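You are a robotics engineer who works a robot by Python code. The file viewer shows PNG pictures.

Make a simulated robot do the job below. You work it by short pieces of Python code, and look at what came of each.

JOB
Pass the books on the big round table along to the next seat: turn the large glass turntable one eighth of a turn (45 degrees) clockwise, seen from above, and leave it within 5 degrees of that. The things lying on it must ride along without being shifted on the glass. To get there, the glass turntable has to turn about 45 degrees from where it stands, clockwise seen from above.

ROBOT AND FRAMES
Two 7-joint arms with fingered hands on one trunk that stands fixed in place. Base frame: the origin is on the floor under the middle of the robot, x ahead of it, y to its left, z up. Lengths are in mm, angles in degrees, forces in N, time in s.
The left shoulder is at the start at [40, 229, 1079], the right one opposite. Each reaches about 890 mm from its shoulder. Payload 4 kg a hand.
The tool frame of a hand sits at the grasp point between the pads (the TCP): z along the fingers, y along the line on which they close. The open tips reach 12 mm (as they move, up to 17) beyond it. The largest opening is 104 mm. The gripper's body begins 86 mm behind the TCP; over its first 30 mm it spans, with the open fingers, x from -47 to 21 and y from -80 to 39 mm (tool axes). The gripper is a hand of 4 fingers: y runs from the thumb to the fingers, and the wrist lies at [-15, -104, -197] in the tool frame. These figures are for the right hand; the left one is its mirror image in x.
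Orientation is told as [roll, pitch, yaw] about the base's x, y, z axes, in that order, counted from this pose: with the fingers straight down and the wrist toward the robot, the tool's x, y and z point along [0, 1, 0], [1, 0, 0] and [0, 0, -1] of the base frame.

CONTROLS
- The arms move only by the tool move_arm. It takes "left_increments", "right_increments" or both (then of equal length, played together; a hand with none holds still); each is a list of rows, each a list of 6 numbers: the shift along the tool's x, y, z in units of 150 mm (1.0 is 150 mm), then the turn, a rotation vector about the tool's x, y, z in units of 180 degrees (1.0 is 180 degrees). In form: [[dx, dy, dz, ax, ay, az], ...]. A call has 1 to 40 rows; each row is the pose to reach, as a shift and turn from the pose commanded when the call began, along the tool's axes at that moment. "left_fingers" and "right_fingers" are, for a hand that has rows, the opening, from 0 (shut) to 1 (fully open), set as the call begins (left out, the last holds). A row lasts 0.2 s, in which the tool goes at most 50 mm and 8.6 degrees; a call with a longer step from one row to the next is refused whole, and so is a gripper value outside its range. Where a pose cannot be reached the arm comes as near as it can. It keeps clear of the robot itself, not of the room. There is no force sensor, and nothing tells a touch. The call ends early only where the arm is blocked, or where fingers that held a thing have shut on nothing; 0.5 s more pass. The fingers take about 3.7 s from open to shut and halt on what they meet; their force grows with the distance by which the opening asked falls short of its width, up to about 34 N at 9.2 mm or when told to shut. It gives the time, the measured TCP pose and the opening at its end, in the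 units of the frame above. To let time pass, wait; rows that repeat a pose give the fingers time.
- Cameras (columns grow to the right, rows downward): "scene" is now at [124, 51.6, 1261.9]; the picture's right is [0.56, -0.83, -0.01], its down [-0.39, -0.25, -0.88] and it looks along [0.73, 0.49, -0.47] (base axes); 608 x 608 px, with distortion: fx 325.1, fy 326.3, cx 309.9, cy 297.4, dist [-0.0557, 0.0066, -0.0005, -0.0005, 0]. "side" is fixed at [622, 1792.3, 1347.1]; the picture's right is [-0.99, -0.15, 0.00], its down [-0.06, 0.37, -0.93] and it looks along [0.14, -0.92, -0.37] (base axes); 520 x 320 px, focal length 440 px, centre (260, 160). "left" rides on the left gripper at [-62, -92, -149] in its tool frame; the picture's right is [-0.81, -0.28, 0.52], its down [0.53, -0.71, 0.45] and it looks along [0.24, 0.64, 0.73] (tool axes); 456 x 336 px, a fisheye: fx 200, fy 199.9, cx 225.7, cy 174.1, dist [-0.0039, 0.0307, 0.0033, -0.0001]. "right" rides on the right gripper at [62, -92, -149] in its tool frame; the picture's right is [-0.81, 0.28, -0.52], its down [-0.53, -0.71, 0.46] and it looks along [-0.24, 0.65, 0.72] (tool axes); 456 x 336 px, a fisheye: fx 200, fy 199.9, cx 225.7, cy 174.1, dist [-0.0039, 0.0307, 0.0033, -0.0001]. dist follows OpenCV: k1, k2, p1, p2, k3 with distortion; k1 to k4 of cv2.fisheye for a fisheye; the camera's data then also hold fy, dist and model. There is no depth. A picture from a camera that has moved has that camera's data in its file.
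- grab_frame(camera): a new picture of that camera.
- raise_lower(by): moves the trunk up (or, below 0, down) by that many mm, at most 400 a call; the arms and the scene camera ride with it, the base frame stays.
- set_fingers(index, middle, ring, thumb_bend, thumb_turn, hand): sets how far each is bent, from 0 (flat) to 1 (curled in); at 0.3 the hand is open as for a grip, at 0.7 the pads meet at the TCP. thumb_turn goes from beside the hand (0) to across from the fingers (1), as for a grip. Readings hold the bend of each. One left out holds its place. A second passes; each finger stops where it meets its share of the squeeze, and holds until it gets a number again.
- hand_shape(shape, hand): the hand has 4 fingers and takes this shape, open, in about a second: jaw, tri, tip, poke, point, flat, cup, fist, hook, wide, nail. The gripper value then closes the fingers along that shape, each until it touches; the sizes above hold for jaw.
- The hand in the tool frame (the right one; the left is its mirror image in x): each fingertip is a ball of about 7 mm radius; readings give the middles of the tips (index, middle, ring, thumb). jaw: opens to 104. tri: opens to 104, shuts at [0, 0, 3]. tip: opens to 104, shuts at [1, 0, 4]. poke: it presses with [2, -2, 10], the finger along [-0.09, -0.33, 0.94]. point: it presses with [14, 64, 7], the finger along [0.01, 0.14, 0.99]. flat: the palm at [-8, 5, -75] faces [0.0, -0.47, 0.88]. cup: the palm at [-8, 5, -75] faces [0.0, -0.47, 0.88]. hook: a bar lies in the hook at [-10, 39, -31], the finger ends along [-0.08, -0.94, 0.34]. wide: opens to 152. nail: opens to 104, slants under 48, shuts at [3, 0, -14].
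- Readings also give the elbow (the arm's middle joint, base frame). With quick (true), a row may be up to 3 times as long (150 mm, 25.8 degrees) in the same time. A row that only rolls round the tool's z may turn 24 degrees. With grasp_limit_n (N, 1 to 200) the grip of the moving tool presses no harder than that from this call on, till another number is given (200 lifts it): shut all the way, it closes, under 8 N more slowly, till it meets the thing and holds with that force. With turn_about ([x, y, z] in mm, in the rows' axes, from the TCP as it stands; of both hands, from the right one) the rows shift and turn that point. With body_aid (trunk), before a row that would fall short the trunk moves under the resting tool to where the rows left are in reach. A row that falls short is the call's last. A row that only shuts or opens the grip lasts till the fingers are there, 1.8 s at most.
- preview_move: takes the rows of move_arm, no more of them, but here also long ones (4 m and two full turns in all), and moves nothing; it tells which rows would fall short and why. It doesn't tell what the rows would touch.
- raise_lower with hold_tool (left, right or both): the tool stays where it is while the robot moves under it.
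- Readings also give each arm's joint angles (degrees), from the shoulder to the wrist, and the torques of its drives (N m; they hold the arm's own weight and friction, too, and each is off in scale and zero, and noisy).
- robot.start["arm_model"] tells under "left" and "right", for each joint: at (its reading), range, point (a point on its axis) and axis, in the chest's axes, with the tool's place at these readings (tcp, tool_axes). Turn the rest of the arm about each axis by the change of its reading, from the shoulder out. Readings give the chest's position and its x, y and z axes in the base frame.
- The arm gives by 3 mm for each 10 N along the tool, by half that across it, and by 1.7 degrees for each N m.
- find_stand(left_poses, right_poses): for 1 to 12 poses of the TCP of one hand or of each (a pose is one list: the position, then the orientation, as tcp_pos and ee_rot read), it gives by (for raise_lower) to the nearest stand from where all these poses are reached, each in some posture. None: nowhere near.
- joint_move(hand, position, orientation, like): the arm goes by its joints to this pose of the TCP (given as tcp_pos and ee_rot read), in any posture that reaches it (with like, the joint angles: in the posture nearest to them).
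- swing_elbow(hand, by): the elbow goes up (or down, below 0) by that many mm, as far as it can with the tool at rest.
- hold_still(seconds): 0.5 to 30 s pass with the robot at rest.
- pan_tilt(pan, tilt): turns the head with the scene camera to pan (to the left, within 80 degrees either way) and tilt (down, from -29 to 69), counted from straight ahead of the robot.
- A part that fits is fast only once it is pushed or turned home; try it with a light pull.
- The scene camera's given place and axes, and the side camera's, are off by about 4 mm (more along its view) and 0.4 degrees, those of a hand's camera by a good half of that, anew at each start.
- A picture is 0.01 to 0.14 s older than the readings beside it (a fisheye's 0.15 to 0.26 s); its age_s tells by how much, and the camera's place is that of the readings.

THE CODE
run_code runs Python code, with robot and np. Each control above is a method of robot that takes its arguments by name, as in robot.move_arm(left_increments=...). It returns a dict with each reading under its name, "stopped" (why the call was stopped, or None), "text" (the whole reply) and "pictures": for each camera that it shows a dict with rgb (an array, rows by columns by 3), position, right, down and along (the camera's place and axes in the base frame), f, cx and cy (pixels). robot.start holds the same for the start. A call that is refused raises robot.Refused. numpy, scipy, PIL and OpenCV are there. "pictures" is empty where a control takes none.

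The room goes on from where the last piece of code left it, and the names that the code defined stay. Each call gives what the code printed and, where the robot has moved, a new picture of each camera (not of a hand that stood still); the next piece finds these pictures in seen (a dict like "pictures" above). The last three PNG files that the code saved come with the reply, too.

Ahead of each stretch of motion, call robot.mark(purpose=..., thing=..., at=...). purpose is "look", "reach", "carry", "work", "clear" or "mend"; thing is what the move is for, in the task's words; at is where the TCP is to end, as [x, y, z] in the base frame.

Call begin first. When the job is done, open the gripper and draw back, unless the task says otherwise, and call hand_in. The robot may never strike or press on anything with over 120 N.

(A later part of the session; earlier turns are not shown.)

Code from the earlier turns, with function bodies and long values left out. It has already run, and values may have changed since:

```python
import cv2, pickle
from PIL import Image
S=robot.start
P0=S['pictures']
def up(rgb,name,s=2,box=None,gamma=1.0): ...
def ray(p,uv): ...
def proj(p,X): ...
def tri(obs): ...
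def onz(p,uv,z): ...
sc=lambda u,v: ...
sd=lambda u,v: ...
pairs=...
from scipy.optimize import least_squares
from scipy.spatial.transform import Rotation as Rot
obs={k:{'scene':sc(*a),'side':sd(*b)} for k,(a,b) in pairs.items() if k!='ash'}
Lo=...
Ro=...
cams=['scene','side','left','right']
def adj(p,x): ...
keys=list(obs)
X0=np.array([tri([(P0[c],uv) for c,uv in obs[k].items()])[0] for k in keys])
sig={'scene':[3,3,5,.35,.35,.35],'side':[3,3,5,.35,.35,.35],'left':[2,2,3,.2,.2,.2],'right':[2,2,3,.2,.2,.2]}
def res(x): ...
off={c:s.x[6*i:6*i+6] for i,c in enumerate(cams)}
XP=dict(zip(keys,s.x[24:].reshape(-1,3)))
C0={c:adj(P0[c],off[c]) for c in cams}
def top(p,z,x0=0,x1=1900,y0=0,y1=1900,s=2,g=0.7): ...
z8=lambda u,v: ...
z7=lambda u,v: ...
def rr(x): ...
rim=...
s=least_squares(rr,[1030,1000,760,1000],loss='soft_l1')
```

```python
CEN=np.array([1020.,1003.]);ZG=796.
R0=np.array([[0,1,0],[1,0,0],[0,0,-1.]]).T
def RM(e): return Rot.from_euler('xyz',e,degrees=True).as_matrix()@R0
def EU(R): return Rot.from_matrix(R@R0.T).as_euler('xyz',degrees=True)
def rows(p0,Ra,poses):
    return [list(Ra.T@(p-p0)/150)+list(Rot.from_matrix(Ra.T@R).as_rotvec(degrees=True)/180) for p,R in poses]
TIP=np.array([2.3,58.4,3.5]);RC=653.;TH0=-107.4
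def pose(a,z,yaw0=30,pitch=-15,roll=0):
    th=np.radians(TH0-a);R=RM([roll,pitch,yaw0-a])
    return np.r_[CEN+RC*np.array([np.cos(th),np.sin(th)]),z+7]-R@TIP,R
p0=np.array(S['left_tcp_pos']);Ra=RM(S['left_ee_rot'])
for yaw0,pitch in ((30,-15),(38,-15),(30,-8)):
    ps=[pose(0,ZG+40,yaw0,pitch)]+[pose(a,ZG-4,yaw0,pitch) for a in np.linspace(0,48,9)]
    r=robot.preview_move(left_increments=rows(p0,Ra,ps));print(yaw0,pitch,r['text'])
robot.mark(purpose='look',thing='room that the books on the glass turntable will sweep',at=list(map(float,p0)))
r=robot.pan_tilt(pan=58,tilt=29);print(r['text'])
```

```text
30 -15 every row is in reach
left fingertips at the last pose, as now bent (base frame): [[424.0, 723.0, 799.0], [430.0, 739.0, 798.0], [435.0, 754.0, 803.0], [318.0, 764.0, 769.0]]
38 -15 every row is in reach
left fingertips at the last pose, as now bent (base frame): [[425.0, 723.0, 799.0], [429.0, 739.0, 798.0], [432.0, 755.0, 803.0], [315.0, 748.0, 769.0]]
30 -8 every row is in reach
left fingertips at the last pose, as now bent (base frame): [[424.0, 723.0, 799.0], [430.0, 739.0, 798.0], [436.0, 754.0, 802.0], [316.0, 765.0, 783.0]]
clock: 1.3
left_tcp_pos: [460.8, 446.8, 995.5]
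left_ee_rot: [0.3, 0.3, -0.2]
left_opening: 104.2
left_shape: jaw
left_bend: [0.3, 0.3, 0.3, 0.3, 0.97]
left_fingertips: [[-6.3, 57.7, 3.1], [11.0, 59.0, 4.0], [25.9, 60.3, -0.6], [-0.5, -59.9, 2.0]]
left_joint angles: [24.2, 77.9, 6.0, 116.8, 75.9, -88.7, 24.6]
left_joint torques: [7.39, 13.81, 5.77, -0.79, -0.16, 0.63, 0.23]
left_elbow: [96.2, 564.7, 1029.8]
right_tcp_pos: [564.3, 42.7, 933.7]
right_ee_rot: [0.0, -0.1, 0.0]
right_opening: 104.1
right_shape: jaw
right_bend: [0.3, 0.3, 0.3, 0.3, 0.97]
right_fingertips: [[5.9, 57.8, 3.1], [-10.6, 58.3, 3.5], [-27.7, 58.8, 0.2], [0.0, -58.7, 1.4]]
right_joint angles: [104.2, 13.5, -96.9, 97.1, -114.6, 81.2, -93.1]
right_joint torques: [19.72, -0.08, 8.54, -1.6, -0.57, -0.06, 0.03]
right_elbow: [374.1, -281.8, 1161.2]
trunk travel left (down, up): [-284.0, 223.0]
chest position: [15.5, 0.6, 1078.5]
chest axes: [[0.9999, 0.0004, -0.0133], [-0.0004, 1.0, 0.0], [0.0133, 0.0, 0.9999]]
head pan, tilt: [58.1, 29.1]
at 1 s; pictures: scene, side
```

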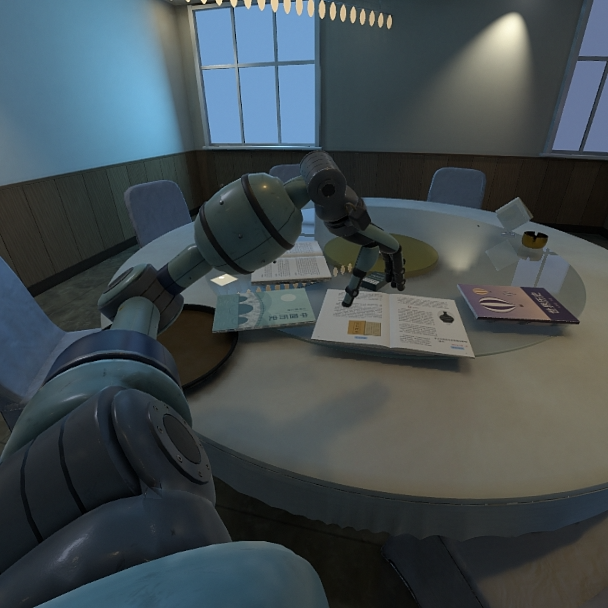

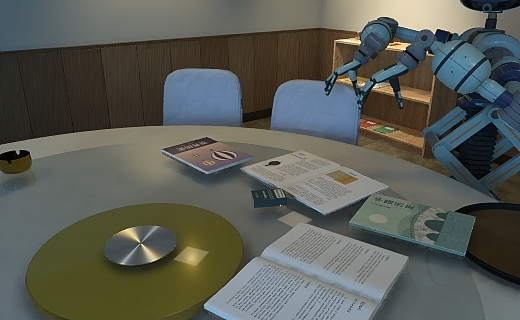

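```python
P1=dict(seen)
ph,Rh=pose(0,ZG+25)
robot.mark(purpose='reach',thing='glass turntable',at=[float(v) for v in ph])
r=robot.set_fingers(thumb_bend=0.1,thumb_turn=0.0,hand='left')
def show(r):
    for k in ('clock','stopped','left_tcp_pos','left_ee_rot','left_bend','left_fingertips','left_joint angles','left_joint torques','left_elbow','chest position'): print(k,r[k])
    R=RM(r['left_ee_rot']);print('tips',np.array(r['left_tcp_pos'])+np.array(r['left_fingertips'])@R.T)
show(r)
pc,Rc=pose(0,ZG);print(pc+np.array(r['left_fingertips'])@Rc.T)
```

```text
clock 3.2
stopped None
left_tcp_pos [460.3, 445.4, 995.6]
left_ee_rot [0.3, 0.2, -0.2]
left_bend [0.3, 0.3, 0.3, 0.23, 0.3]
left_fingertips [[-6.3, 57.7, 3.1], [11.0, 59.0, 4.0], [25.9, 60.3, -0.6], [-91.7, -57.1, -46.8]]
left_joint angles [23.3, 77.9, 7.0, 117.1, 76.0, -88.8, 24.7]
left_joint torques [7.84, 12.94, 5.9, -0.98, -0.13, 0.59, 0.22]
left_elbow [94.2, 564.7, 1027.2]
chest position [15.6, 0.7, 1078.5]
tips [[ 517.97  438.91  992.27]
 [ 519.32  456.21  991.45]
 [ 520.69  471.09  996.13]
 [ 403.04  353.66 1042.12]]
[[828.35 372.04 803.21]
 [820.99 387.77 802.67]
 [813.6  400.71 807.45]
 [763.83 236.18 821.69]]
at 3 s; pictures: scene, left, side
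```

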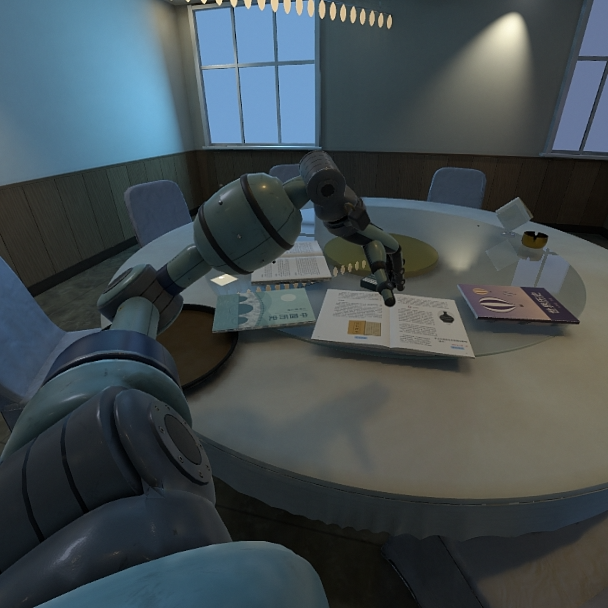

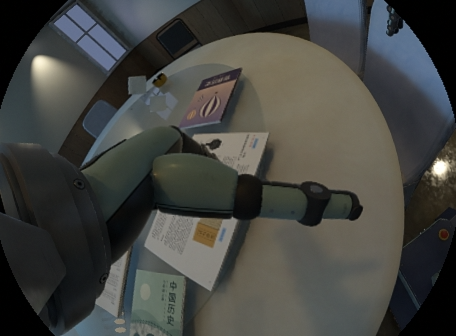

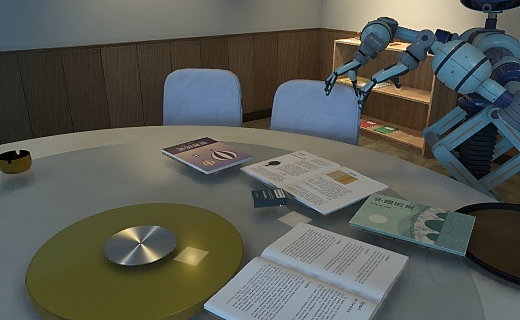

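```python
g=robot.grab_frame(camera='left');print(g['text'])
up(g['pictures']['left']['rgb'],'a.png',2,None,.7)
p0=np.array(r['left_tcp_pos']);Ra=RM(r['left_ee_rot'])
print(robot.preview_move(left_increments=rows(p0,Ra,[pose(0,ZG,30,-10)]))['text'])
```

```text
taken
every row is in reach
left fingertips at the last pose, as now bent (base frame): [[830.0, 373.0, 807.0], [822.0, 388.0, 806.0], [814.0, 402.0, 810.0], [767.0, 238.0, 836.0]]
at 3 s; pictures: scene, side, a.png
```

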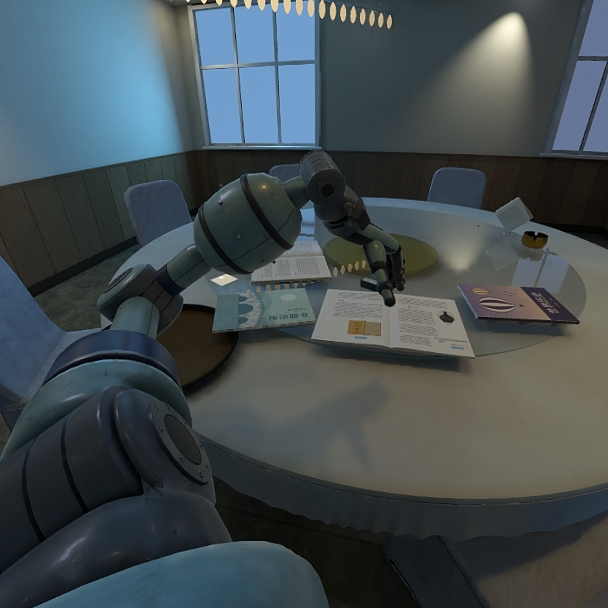

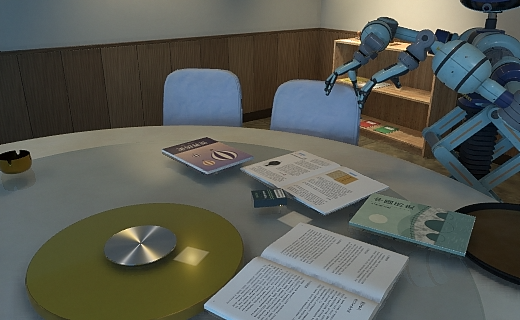

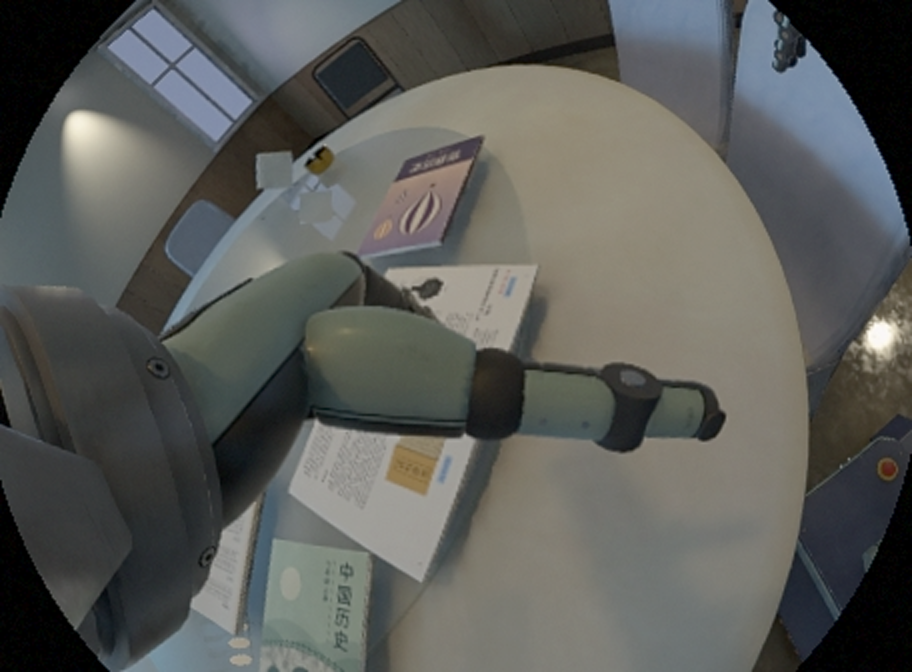

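```python
import re,ast
from scipy.spatial.transform import Slerp
def cmd_pose(r):
    T=np.array(r['left_fingertips']);D=[];rng=np.random.default_rng(0)
    for i in range(12):
        d=rng.uniform(-60,60,3)
        t=robot.preview_move(left_increments=[list(d/150)+[0,0,0]])['text']
        if not t.startswith('every'): continue
        D.append((d,np.array(ast.literal_eval(t[t.index('[['):t.index(']]')+2]))))
    f=lambda x:np.concatenate([(x[:3]+(T+d)@RM(x[3:]).T-W).ravel() for d,W in D])
    s=least_squares(f,np.r_[r['left_tcp_pos'],r['left_ee_rot']]);print('cmd',s.x,np.std(s.fun),len(D))
    return s.x[:3],RM(s.x[3:])
pc,Rc=cmd_pose(r)
YAW0,PIT=30,-10
ph,Rh=pose(0,ZG+22,YAW0,PIT)
robot.mark(purpose='reach',thing='glass turntable',at=[float(v) for v in ph])
n=16;sl=Slerp([0,1],Rot.from_matrix([Rc,Rh]));ps=[]
mid=np.r_[pc[:2]+0.85*(ph-pc)[:2],pc[2]-40]
for i in range(1,n+1):
    t=i/n;u=t*t*(3-2*t)
    ps.append(((1-u)**2*pc+2*u*(1-u)*mid+u*u*ph,sl(u).as_matrix()))
print(np.linalg.norm(np.diff([pc]+[p for p,_ in ps],axis=0),axis=1).max())
rw=rows(pc,Rc,ps);t=robot.preview_move(left_increments=rw)['text'];print(t)
if t.startswith('every'):
    r=robot.move_arm(left_increments=rw);show(r);pc,Rc=ps[-1];print(pc,EU(Rc))
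```

```text
cmd [459.56 446.46 995.4    0.05  -0.25   0.05] 0.4234230033048261 12
38.45342353192501
every row is in reach
left fingertips at the last pose, as now bent (base frame): [[829.0, 371.0, 826.0], [821.0, 387.0, 825.0], [813.0, 401.0, 829.0], [765.0, 236.0, 855.0]]
clock 7.0
stopped None
left_tcp_pos [775.8, 348.0, 818.2]
left_ee_rot [0.2, -9.8, 29.8]
left_bend [0.3, 0.3, 0.3, 0.03, 0.06]
left_fingertips [[-6.3, 57.7, 3.1], [11.0, 59.0, 4.0], [25.9, 60.3, -0.6], [-107.5, -42.7, -87.9]]
left_joint angles [61.4, 25.5, -39.8, 59.2, 13.8, -70.9, 48.0]
left_joint torques [20.79, 3.32, 3.53, 4.32, -0.4, 0.59, 0.31]
left_elbow [332.0, 357.2, 943.8]
chest position [16.0, 0.6, 1078.1]
tips [[828.73 371.06 824.94]
 [821.36 386.79 824.34]
 [814.39 399.95 829.14]
 [779.94 226.13 897.18]]
[775.54 348.83 818.31] [  0. -10.  30.]
at 7 s; pictures: scene, left, side
```

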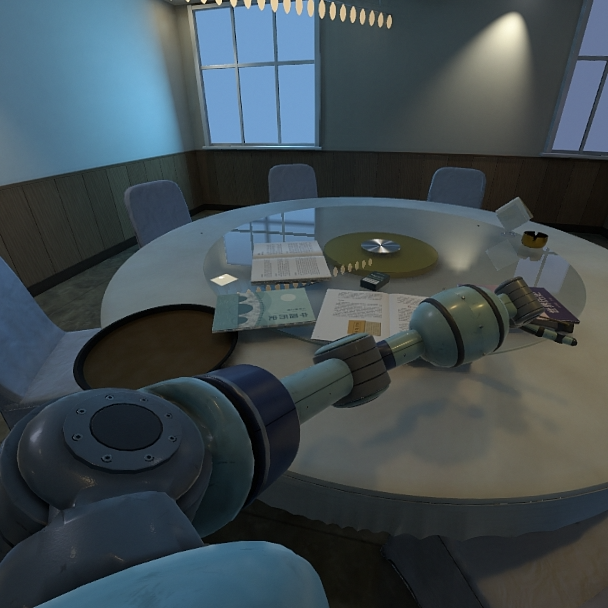

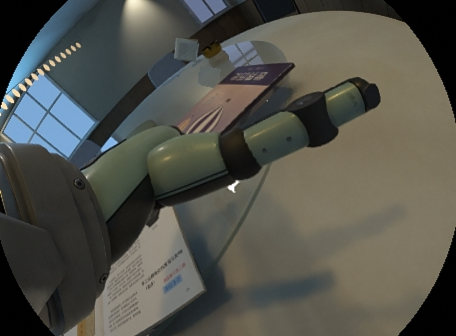

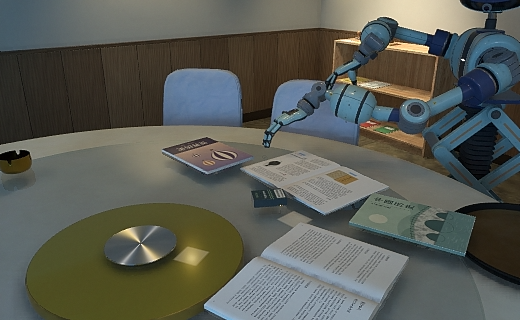

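```python
P2=dict(seen);P2['right']=robot.grab_frame(camera='right')['pictures']['right']
C2={c:adj(P2[c],off[c]) for c in cams}
def overlay(p,name,s,box,pts,g=.7):
    a=p['rgb'][box[1]:box[3],box[0]:box[2]];a=(255*(a/255.)**g).astype(np.uint8)
    a=cv2.resize(a,None,fx=s,fy=s,interpolation=cv2.INTER_CUBIC)
    for u,v in proj(p,pts):
        if abs(u)<2000 and abs(v)<2000: cv2.circle(a,(int(round((u+.5-box[0])*s-.5)),int(round((v+.5-box[1])*s-.5))),2,(255,0,0),-1)
    Image.fromarray(a).save(name)
th=np.radians(np.arange(0,360,2));RIM=np.stack([CEN[0]+702*np.cos(th),CEN[1]+702*np.sin(th),np.full_like(th,ZG)],1)
def tips(r): return np.array(r['left_tcp_pos'])+np.array(r['left_fingertips'])@RM(r['left_ee_rot']).T
pts=np.vstack([RIM,list(XP.values()),tips(r)])
overlay(C2['left'],'a.png',5,(110,40,330,320),pts)
overlay(C2['right'],'b.png',7,(0,0,220,120),pts)
overlay(C2['side'],'c.png',8,(150,100,340,200),pts)
```

```text
at 7 s; pictures: a.png, b.png, c.png
```

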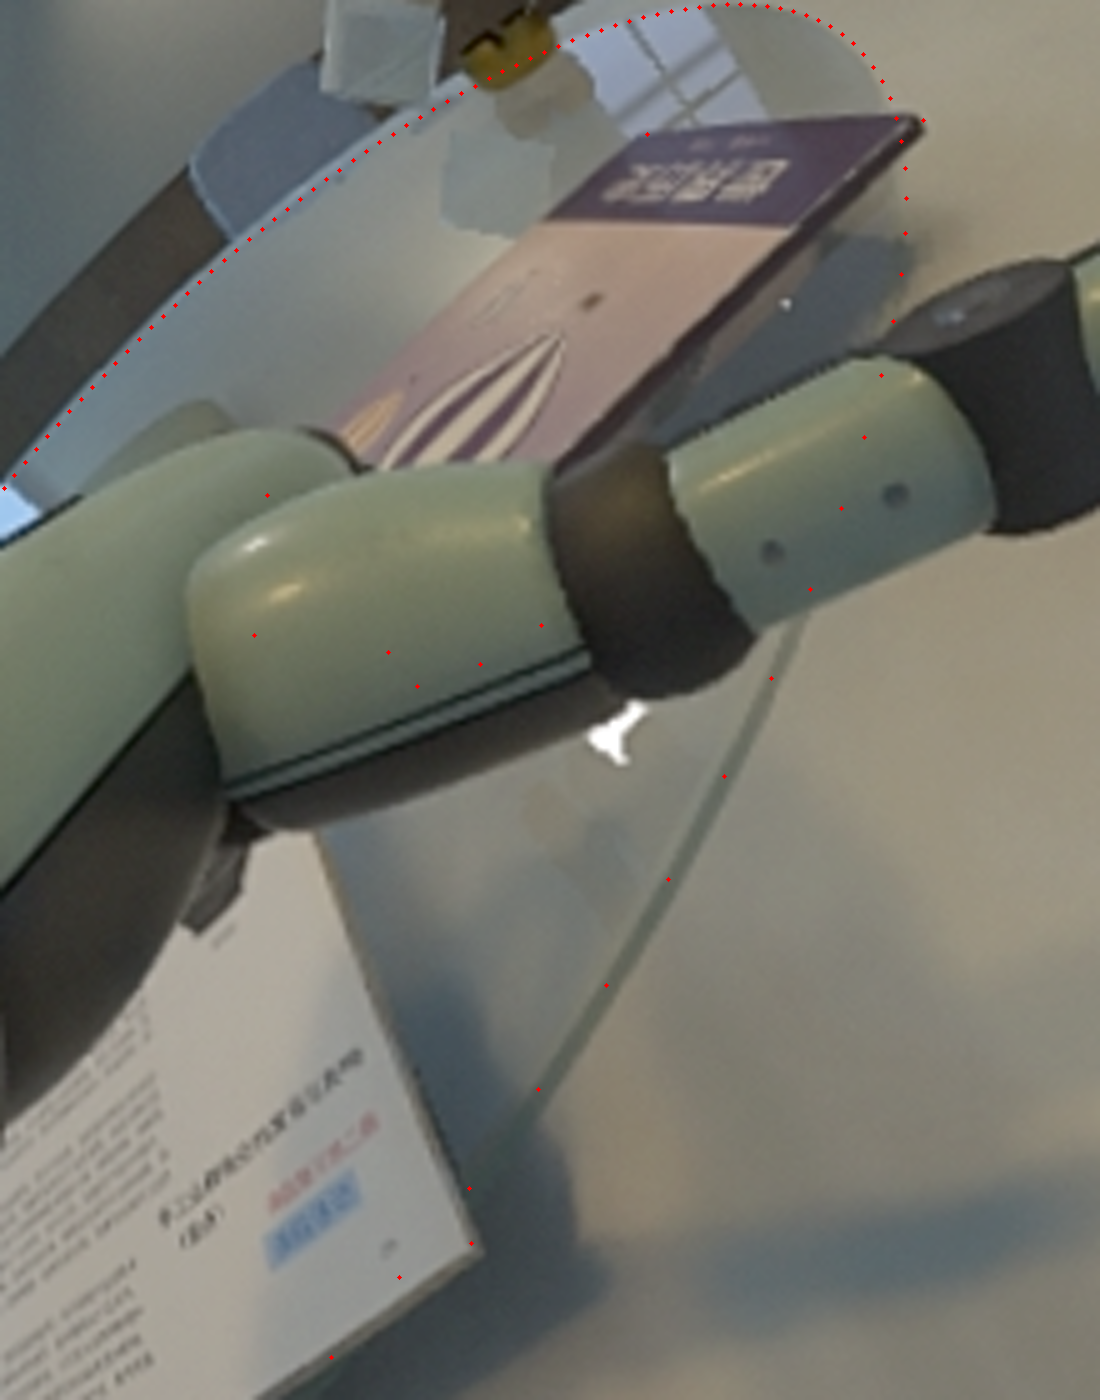

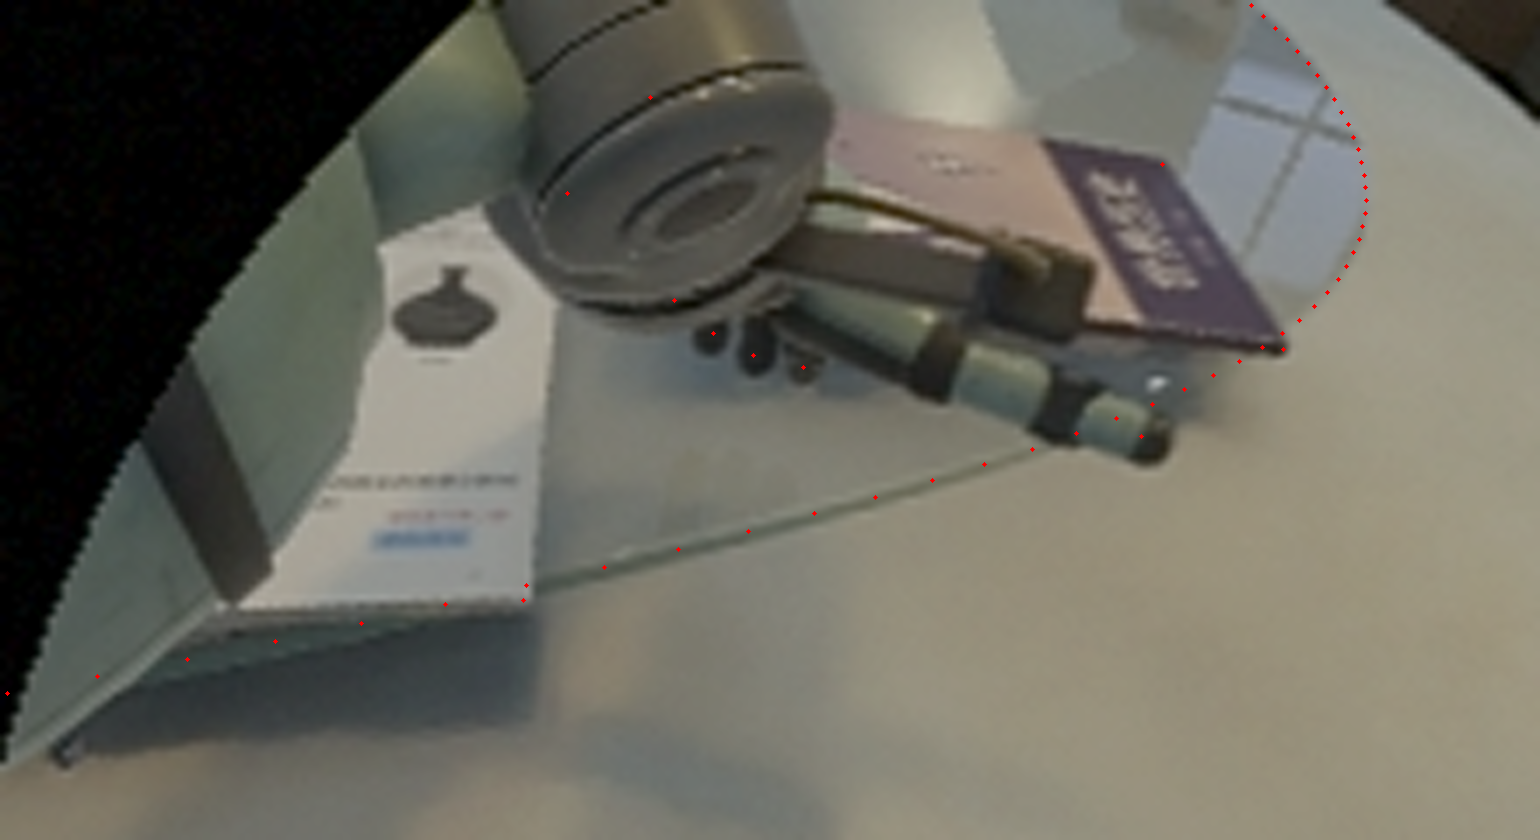

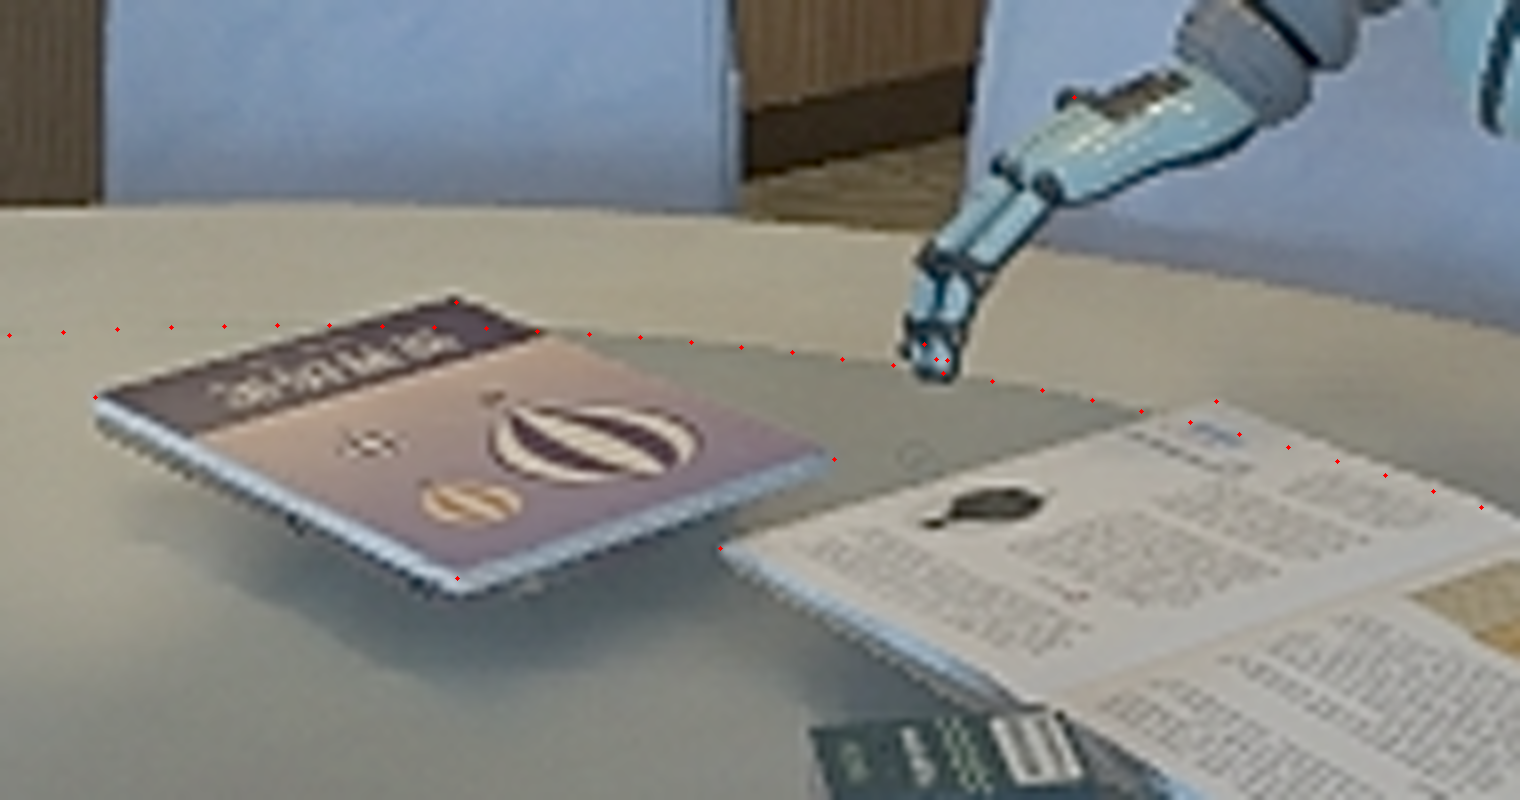

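```python
def go(ps):
    global pc,Rc,r
    r=robot.move_arm(left_increments=rows(pc,Rc,ps));pc,Rc=ps[-1];show(r);print('cmd',pc,EU(Rc),'cmd tip',pc+Rc@TIP)
ss=lambda t:t*t*(3-2*t)
ps=[pose(0,ZG+22-26*ss(i/6),YAW0,PIT) for i in range(1,7)]
robot.mark(purpose='reach',thing='glass turntable',at=[float(v) for v in ps[-1][0]])
go(ps)
```

```text
clock 8.3
stopped None
left_tcp_pos [774.8, 347.2, 797.5]
left_ee_rot [0.1, -10.9, 29.9]
left_bend [0.3, 0.29, 0.3, 0.03, 0.06]
left_fingertips [[-5.9, 58.5, 3.2], [10.8, 60.5, 3.5], [25.9, 60.3, -0.6], [-107.5, -42.7, -87.9]]
left_joint angles [59.6, 25.0, -40.0, 58.3, 11.8, -68.0, 49.7]
left_joint torques [14.92, 3.6, 1.96, 1.93, 0.4, -0.15, 0.29]
left_elbow [329.1, 356.0, 937.5]
chest position [12.8, 0.3, 1078.5]
tips [[828.06 371.03 805.41]
 [821.48 386.51 805.52]
 [813.11 399.11 809.54]
 [777.74 224.71 875.56]]
cmd [775.54 348.83 792.31] [  0. -10.  30.] cmd tip [824.73 379.88 799.  ]
at 9 s; pictures: scene, left, side
```

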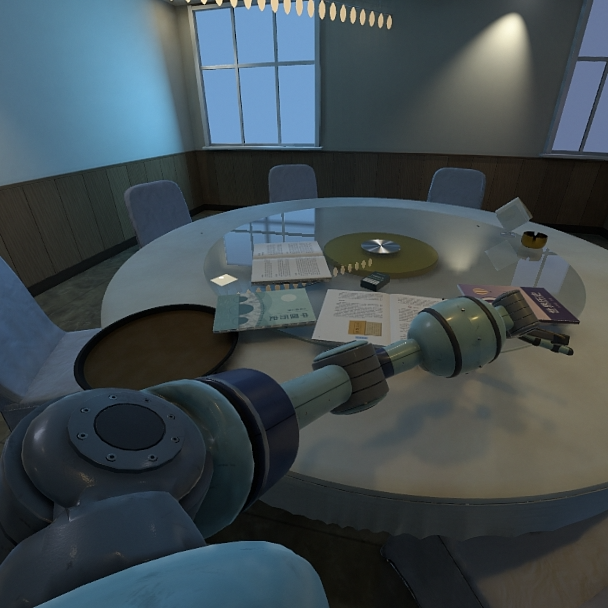

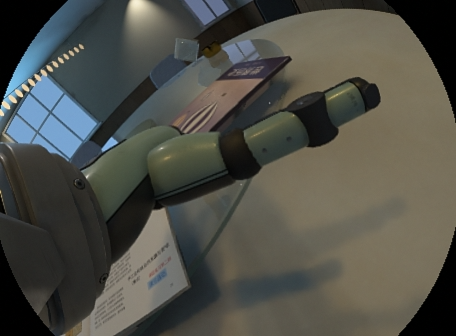

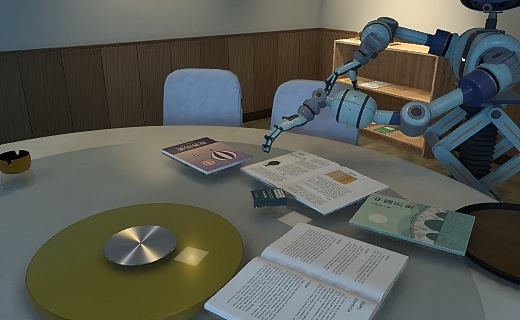

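```python
def rotp(X,a,c=None):
    c=CEN if c is None else c
    t=np.radians(-a);M=np.array([[np.cos(t),-np.sin(t)],[np.sin(t),np.cos(t)]]);Y=np.array(X,float).copy();Y[:,:2]=(Y[:,:2]-c)@M.T+c;return Y
def quad(a,b,d,m=-.04,n=70):
    u,v=np.meshgrid(np.linspace(m,1-m,n),np.linspace(m,1-m,n));return a+u.reshape(-1,1)*(b-a)+v.reshape(-1,1)*(d-a)
PATCH={'purple':quad(XP['purple b'],XP['purple a'],XP['purple c']),'open':quad(XP['open NL'],XP['open NR'],XP['open FL']),'green':quad(XP['green b'],XP['green a'],XP['green c'])}
from scipy.ndimage import map_coordinates,gaussian_filter
def gray(p): return gaussian_filter(p['rgb'].astype(float).mean(2),.7)
def samp(p,G,X):
    uv=proj(p,X);return map_coordinates(G,[uv[:,1],uv[:,0]],order=1,cval=np.nan)
def ncc(a,b):
    m=np.isfinite(a)&np.isfinite(b)
    return np.corrcoef(a[m],b[m])[0,1] if m.sum()>800 else -1
def angle(lo,hi):
    out={}
    for c in ('side','scene'):
        p=adj(robot.grab_frame(camera=c)['pictures'][c],off[c]);G=gray(p);out[c]=p
        for k,X in PATCH.items():
            ref=C0['side'] if c=='side' else adj(P1['scene'],off['scene'])
            a0=samp(ref,gray(ref),X);A=np.arange(lo,hi,.1);v=[ncc(a0,samp(p,G,rotp(X,a))) for a in A]
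            print(c,k,round(A[np.argmax(v)],1),round(max(v),2))
    return out
ZP=ZG-6
ps=[pose(4*ss(i/8),ZP,YAW0,PIT) for i in range(1,9)]
robot.mark(purpose='work',thing='glass turntable',at=[float(v) for v in pose(45,ZP,YAW0,PIT)[0]])
go(ps);o=angle(-2,10)
```

```text
clock 10.7
stopped None
left_tcp_pos [731.9, 366.3, 795.9]
left_ee_rot [0.0, -11.5, 26.1]
left_bend [0.32, 0.28, 0.3, 0.03, 0.06]
left_fingertips [[-6.0, 59.0, 2.3], [11.2, 62.0, 1.6], [25.9, 60.3, -0.6], [-107.5, -42.7, -87.9]]
left_joint angles [52.1, 34.5, -39.1, 74.8, 16.3, -70.1, 49.5]
left_joint torques [12.5, 3.83, 2.3, 0.42, 0.72, -0.46, 0.19]
left_elbow [289.4, 406.5, 916.1]
chest position [12.7, 0.1, 1078.6]
tips [[786.87 386.55 805.41]
 [781.82 403.23 806.69]
 [773.46 415.5  808.51]
 [725.88 243.64 873.52]]
cmd [730.51 367.47 790.31] [ -0. -10.  26.] cmd tip [781.74 395.02 797.  ]
side purple 3.0 0.99
side open 3.0 0.98
side green 3.1 0.97
scene purple 3.1 0.71
scene open 3.8 0.24
scene green 3.0 0.94
at 11 s; pictures: scene, left, side
```

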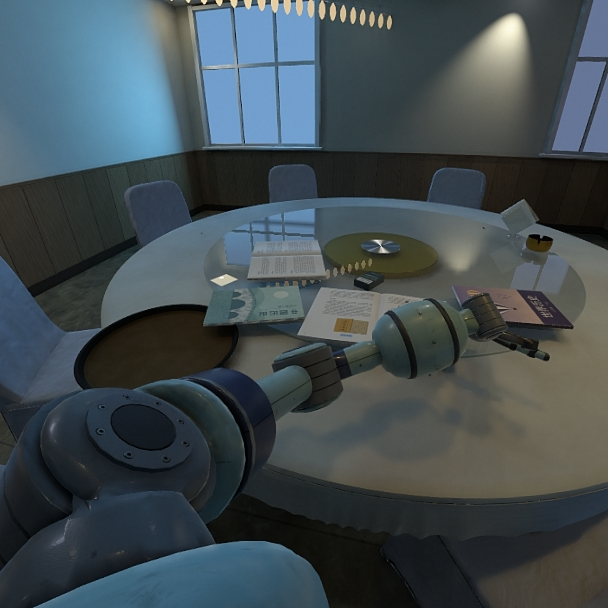

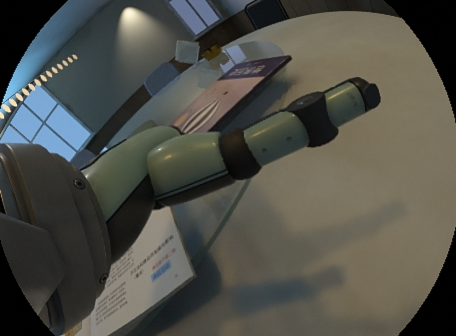

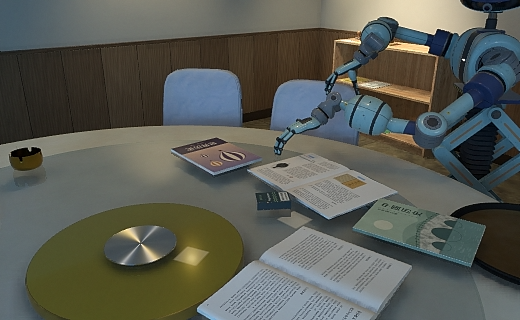

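```python
o=angle(-2,10)
pl=adj(robot.grab_frame(camera='left')['pictures']['left'],off['left'])
overlay(pl,'a.png',4,(110,40,330,320),np.vstack([RIM,rotp(list(XP.values()),3.0)]))
pr=adj(robot.grab_frame(camera='right')['pictures']['right'],off['right'])
overlay(pr,'b.png',6,(0,0,220,120),np.vstack([RIM,rotp(list(XP.values()),3.0)]))
```

```text
side purple 3.0 0.99
side open 3.0 0.98
side green 3.1 0.97
scene purple 3.1 0.71
scene open 3.8 0.24
scene green 3.0 0.94
at 11 s; pictures: a.png, b.png
```

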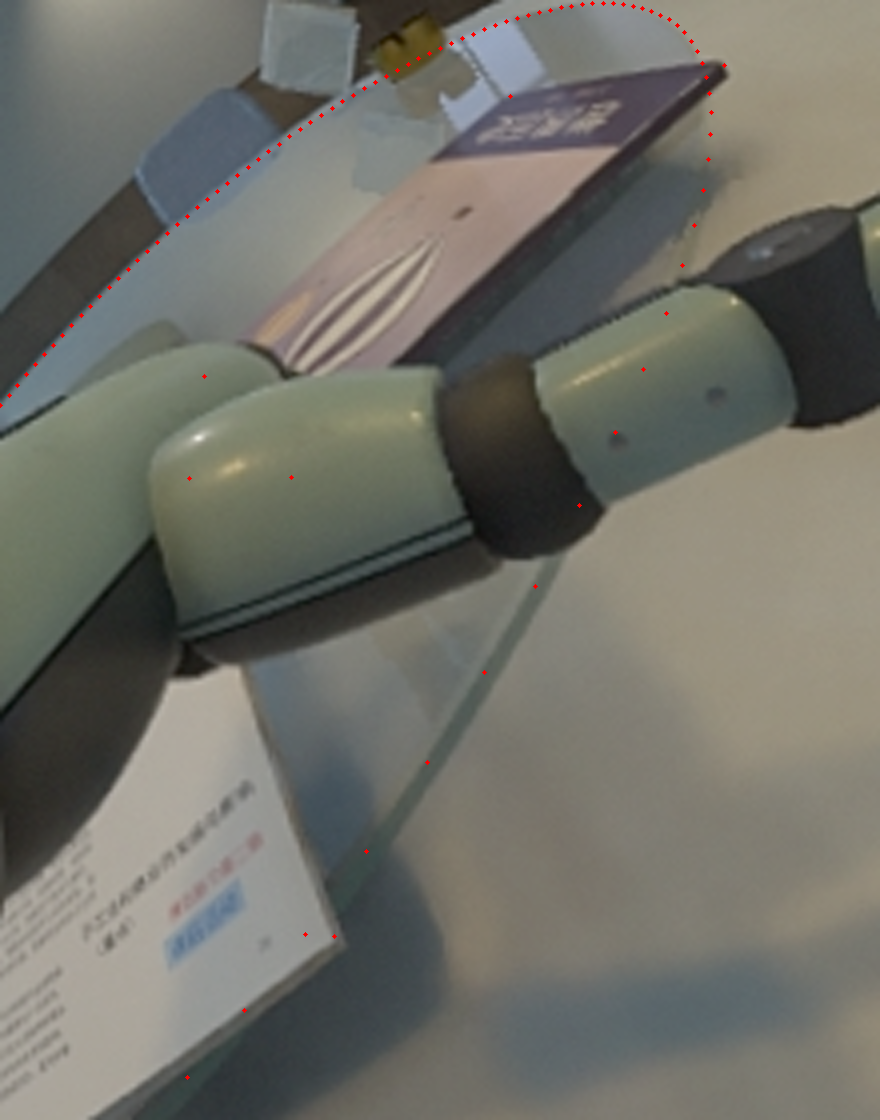

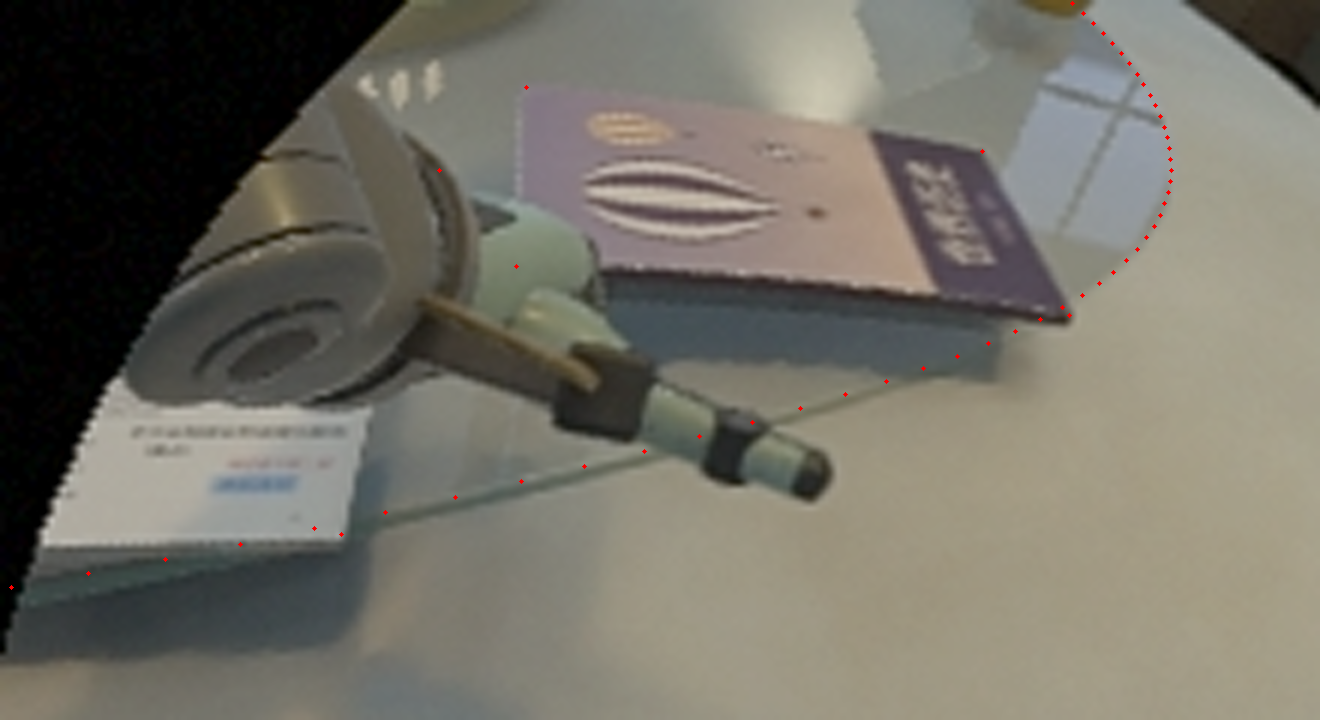

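```python
def prof(n,k):
    v=np.array([ss(min(1,(i+.5)/k))*ss(min(1,(n-i-.5)/k)) for i in range(n)]);return np.cumsum(v)/v.sum()
Z2=ZG-11
ps=[pose(4+12*u,ZP+(Z2-ZP)*min(1,(i+1)/2),YAW0,PIT) for i,u in enumerate(prof(26,6))]
go(ps);o=angle(5,20)
def tipang(r):
    t=tips(r)[:2].mean(0)[:2]-CEN;return TH0-np.degrees(np.arctan2(t[1],t[0])),np.linalg.norm(t)
print(tipang(r))
```

```text
clock 16.1
stopped None
left_tcp_pos [606.6, 439.2, 795.7]
left_ee_rot [0.1, -12.1, 13.6]
left_bend [0.3, 0.27, 0.3, 0.03, 0.06]
left_fingertips [[-7.7, 60.9, 1.6], [9.7, 63.5, 1.3], [25.9, 60.3, -0.6], [-107.5, -42.7, -87.9]]
left_joint angles [31.0, 61.3, -30.5, 101.0, 33.8, -59.6, 44.7]
left_joint torques [4.63, 10.2, 1.2, -1.55, 0.62, -1.32, 0.18]
left_elbow [153.6, 525.9, 939.4]
chest position [13.2, -1.3, 1078.3]
tips [[666.62 445.8  806.89]
 [664.93 463.29 807.76]
 [657.69 478.2  808.97]
 [573.46 320.42 872.51]]
cmd [604.7  441.55 785.31] [  0. -10.  14.] cmd tip [660.54 457.84 792.  ]
side purple 14.5 0.93
side open 14.6 0.95
side green 14.6 0.8
scene purple 14.6 0.97
scene open 14.9 0.05
scene green 14.5 0.64
(np.float64(15.457079116189718), np.float64(652.8999716742555))
at 16 s; pictures: scene, left, side
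```

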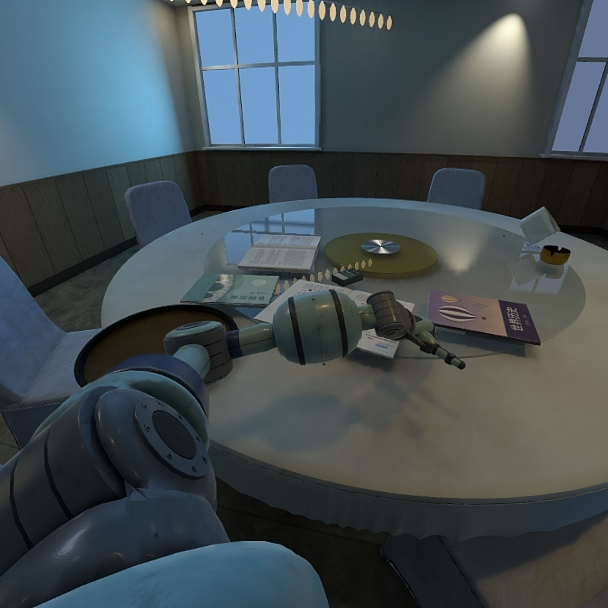

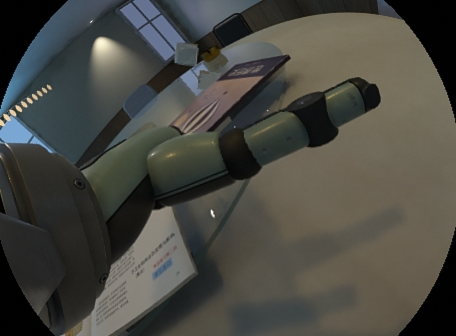

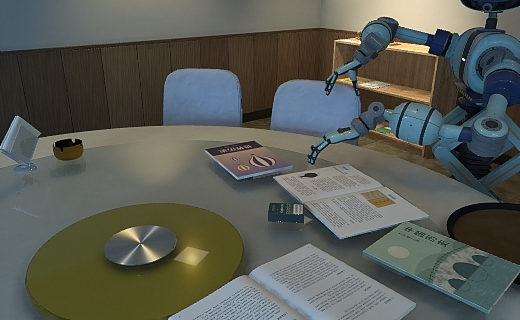

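```python
ps=[pose(16+30.6*u,Z2,YAW0,PIT) for u in prof(40,8)]
robot.mark(purpose='work',thing='glass turntable',at=[float(v) for v in ps[-1][0]])
t=robot.preview_move(left_increments=rows(pc,Rc,ps))['text'];print(t)
if t.startswith('every'):
    go(ps);o=angle(30,55);print(tipang(r))
```

```text
every row is in reach
left fingertips at the last pose, as now bent (base frame): [[434.0, 707.0, 794.0], [441.0, 723.0, 795.0], [442.0, 740.0, 796.0], [292.0, 645.0, 864.0]]
clock 24.5
stopped None
left_tcp_pos [372.2, 736.5, 793.1]
left_ee_rot [2.7, -10.4, -18.6]
left_bend [0.25, 0.23, 0.29, 0.03, 0.06]
left_fingertips [[-5.6, 66.4, -0.4], [10.9, 70.2, -0.7], [27.9, 60.6, -0.5], [-107.5, -42.7, -87.9]]
left_joint angles [48.4, 97.3, -81.0, 60.1, 167.1, -49.8, -92.6]
left_joint torques [-5.69, 7.95, -3.65, -2.17, 23.54, 0.02, 0.03]
left_elbow [32.7, 573.5, 1092.9]
chest position [12.7, -1.6, 1078.4]
tips [[432.28 710.36 805.22]
 [440.9  724.83 806.97]
 [437.26 743.98 805.82]
 [282.67 648.96 866.77]]
cmd [376.73 731.14 785.31] [ -0.  -10.  -16.6] cmd tip [433.09 716.74 792.  ]
side purple 45.4 0.8
side open 45.5 0.84
side green 30.1 0.06
scene purple 45.7 0.87
scene open 45.5 0.22
scene green 46.2 0.59
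(np.float64(46.53214367053445), np.float64(649.4789247859121))
at 25 s; pictures: scene, left, side
```

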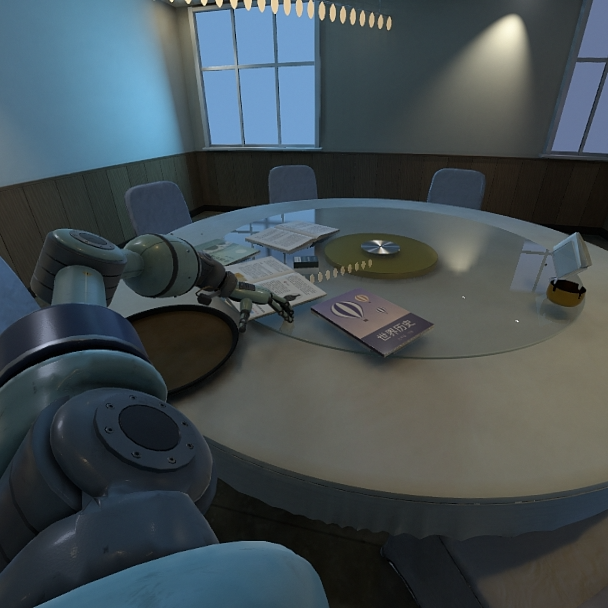

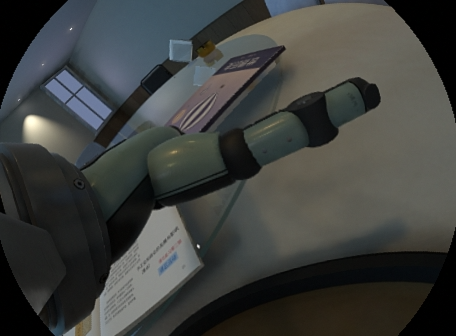

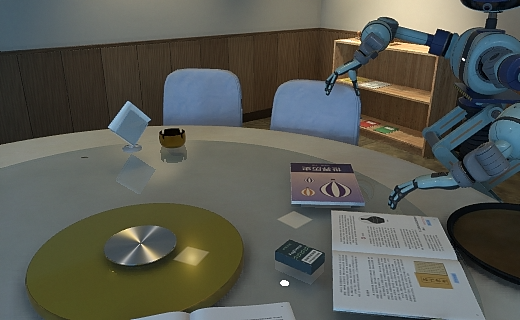

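```python
o=angle(40,50)
AM=S['arm_model']['left']
def fk(q,r):
    R=np.eye(3);t=np.zeros(3);el=None
    for i in range(7):
        p=np.array(AM['point'][i]);a=np.array(AM['axis'][i])
        if i==3: el=R@p+t
        Ri=Rot.from_rotvec(a*np.radians(q[i]-AM['at'][i])).as_matrix()
        t=R@(p-Ri@p)+t;R=R@Ri
    B=np.array(r['chest axes']).T;c=np.array(r['chest position'])
    return c+B@(R@np.array(AM['tcp'])+t),B@R@np.array(AM['tool_axes']).T,c+B@el
q0=np.array(r['left_joint angles']);a,b,e0=fk(q0,r);print(a,EU(b),e0)
def ik(p,R,q):
    def f(x):
        a,b,e=fk(x,r);return np.r_[a-p,5*Rot.from_matrix(b@R.T).as_rotvec(degrees=True),.05*(e[2]-e0[2])]
    return least_squares(f,q).x
tp=pc+Rc@TIP
def tpose(t,e): R=RM(e);return np.array(t)-R@TIP,R
for d,e in [((0,0,0),(0,-10,-16.6)),((0,0,30),(0,-10,-16.6)),((0,0,100),(0,-10,-16.6)),((0,0,30),(4,-10,-16.6)),((0,0,30),(0,-10,-10)),((0,0,30),(0,-14,-16.6)),((0,-30,30),(0,-10,-16.6)),((10,-90,160),(4,-10,5))]:
    print(d,e,ik(*tpose(tp+d,e),q0))
print(cmd_pose(r)[0],pc)
```

```text
side purple 45.4 0.8
side open 45.5 0.84
side green 40.0 -1
scene purple 45.7 0.87
scene open 45.5 0.22
scene green 46.2 0.59
[361.33 738.06 797.73] [  2.94 -11.12 -18.64] [  30.81  572.72 1093.01]
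(0, 0, 0) (0, -10, -16.6) [ 14.15  95.33 -51.25  57.62 171.84 -49.46 -91.28]
(0, 0, 30) (0, -10, -16.6) [ 46.48  96.45 -73.76  59.79 159.22 -51.51 -82.6 ]
(0, 0, 100) (0, -10, -16.6) [ 70.99  99.03 -80.22  62.3  139.93 -59.42 -68.06]
(0, 0, 30) (4, -10, -16.6) [ 60.38  98.62 -85.32  65.29 154.24 -46.06 -81.39]
(0, 0, 30) (0, -10, -10) [ 65.    99.91 -89.03  68.34 151.17 -43.23 -72.11]
(0, 0, 30) (0, -14, -16.6) [ 43.53  96.57 -75.02  59.16 169.57 -50.96 -90.27]
(0, -30, 30) (0, -10, -16.6) [ 65.36  99.94 -88.8   70.25 151.41 -46.46 -76.  ]
(10, -90, 160) (4, -10, 5) [ 85.54 112.07 -80.28 108.06  87.9  -48.02   2.2 ]
cmd [378.3  731.42 784.91  -0.05 -10.12 -16.98] 0.4537639494919323 9
[378.3  731.42 784.91] [376.73 731.14 785.31]
at 25 s; pictures: scene, side
```

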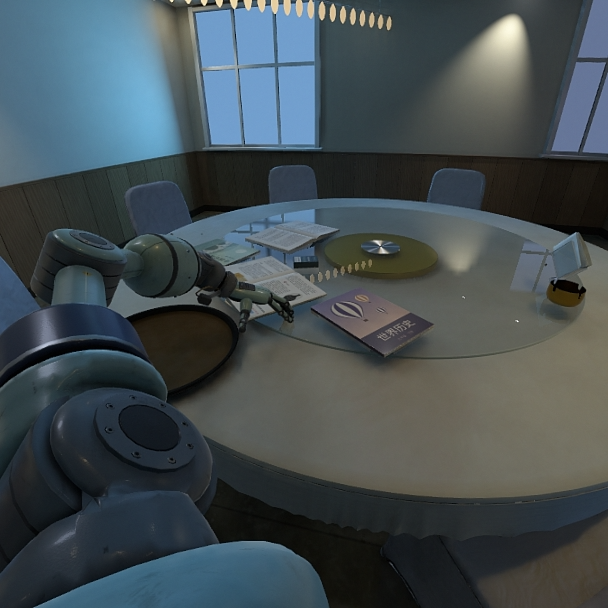

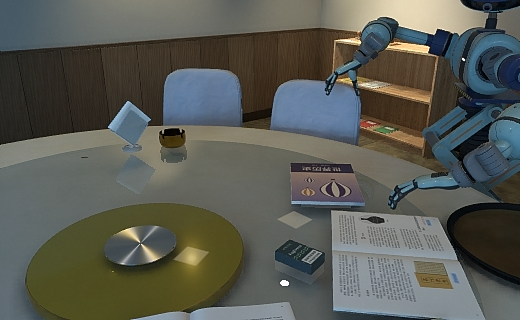

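```python
n=12;ps=[]
B0=tp;B1=tp+[0,0,130];B2=tp+[15,-130,180]
for i in range(1,n+1):
    u=ss(i/n);w=ss(max(0,(u-.12)/.88))
    ps.append(tpose((1-u)**2*B0+2*u*(1-u)*B1+u*u*B2,(0,-10+6*w,-16.6+20*w)))
robot.mark(purpose='clear',thing='glass turntable',at=[float(v) for v in ps[-1][0]])
t=robot.preview_move(left_increments=rows(pc,Rc,ps))['text'];print(t)
if t.startswith('every'):
    go(ps);o=angle(38,55)
```

```text
every row is in reach
left fingertips at the last pose, as now bent (base frame): [[456.0, 579.0, 976.0], [460.0, 596.0, 976.0], [449.0, 612.0, 976.0], [347.0, 471.0, 1056.0]]
clock 28.0
stopped None
left_tcp_pos [389.9, 581.5, 970.5]
left_ee_rot [-0.2, -3.8, 3.3]
left_bend [0.31, 0.3, 0.3, 0.03, 0.06]
left_fingertips [[-5.7, 59.6, 1.6], [10.9, 58.9, 3.5], [28.7, 59.7, -0.1], [-107.5, -42.7, -87.9]]
left_joint angles [27.9, 128.6, -46.6, 109.7, 129.3, -28.2, -13.8]
left_joint torques [2.37, 13.95, 5.36, -4.96, 0.37, 0.64, 0.23]
left_elbow [-33.5, 512.2, 1262.5]
chest position [14.6, -0.2, 1077.9]
tips [[ 449.7   579.23  972.87]
 [ 448.18  595.77  970.87]
 [ 447.72  613.58  974.46]
 [ 347.69  471.7  1055.75]]
cmd [389.82 580.98 971.42] [-0.  -4.   3.4] cmd tip [448.09 586.74 972.  ]
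side purple 45.4 0.8
side open 45.5 0.85
side green 39.5 -0.09
scene purple 45.7 0.87
scene open 45.6 0.72
scene green 45.9 0.63
at 28 s; pictures: scene, left, side
```

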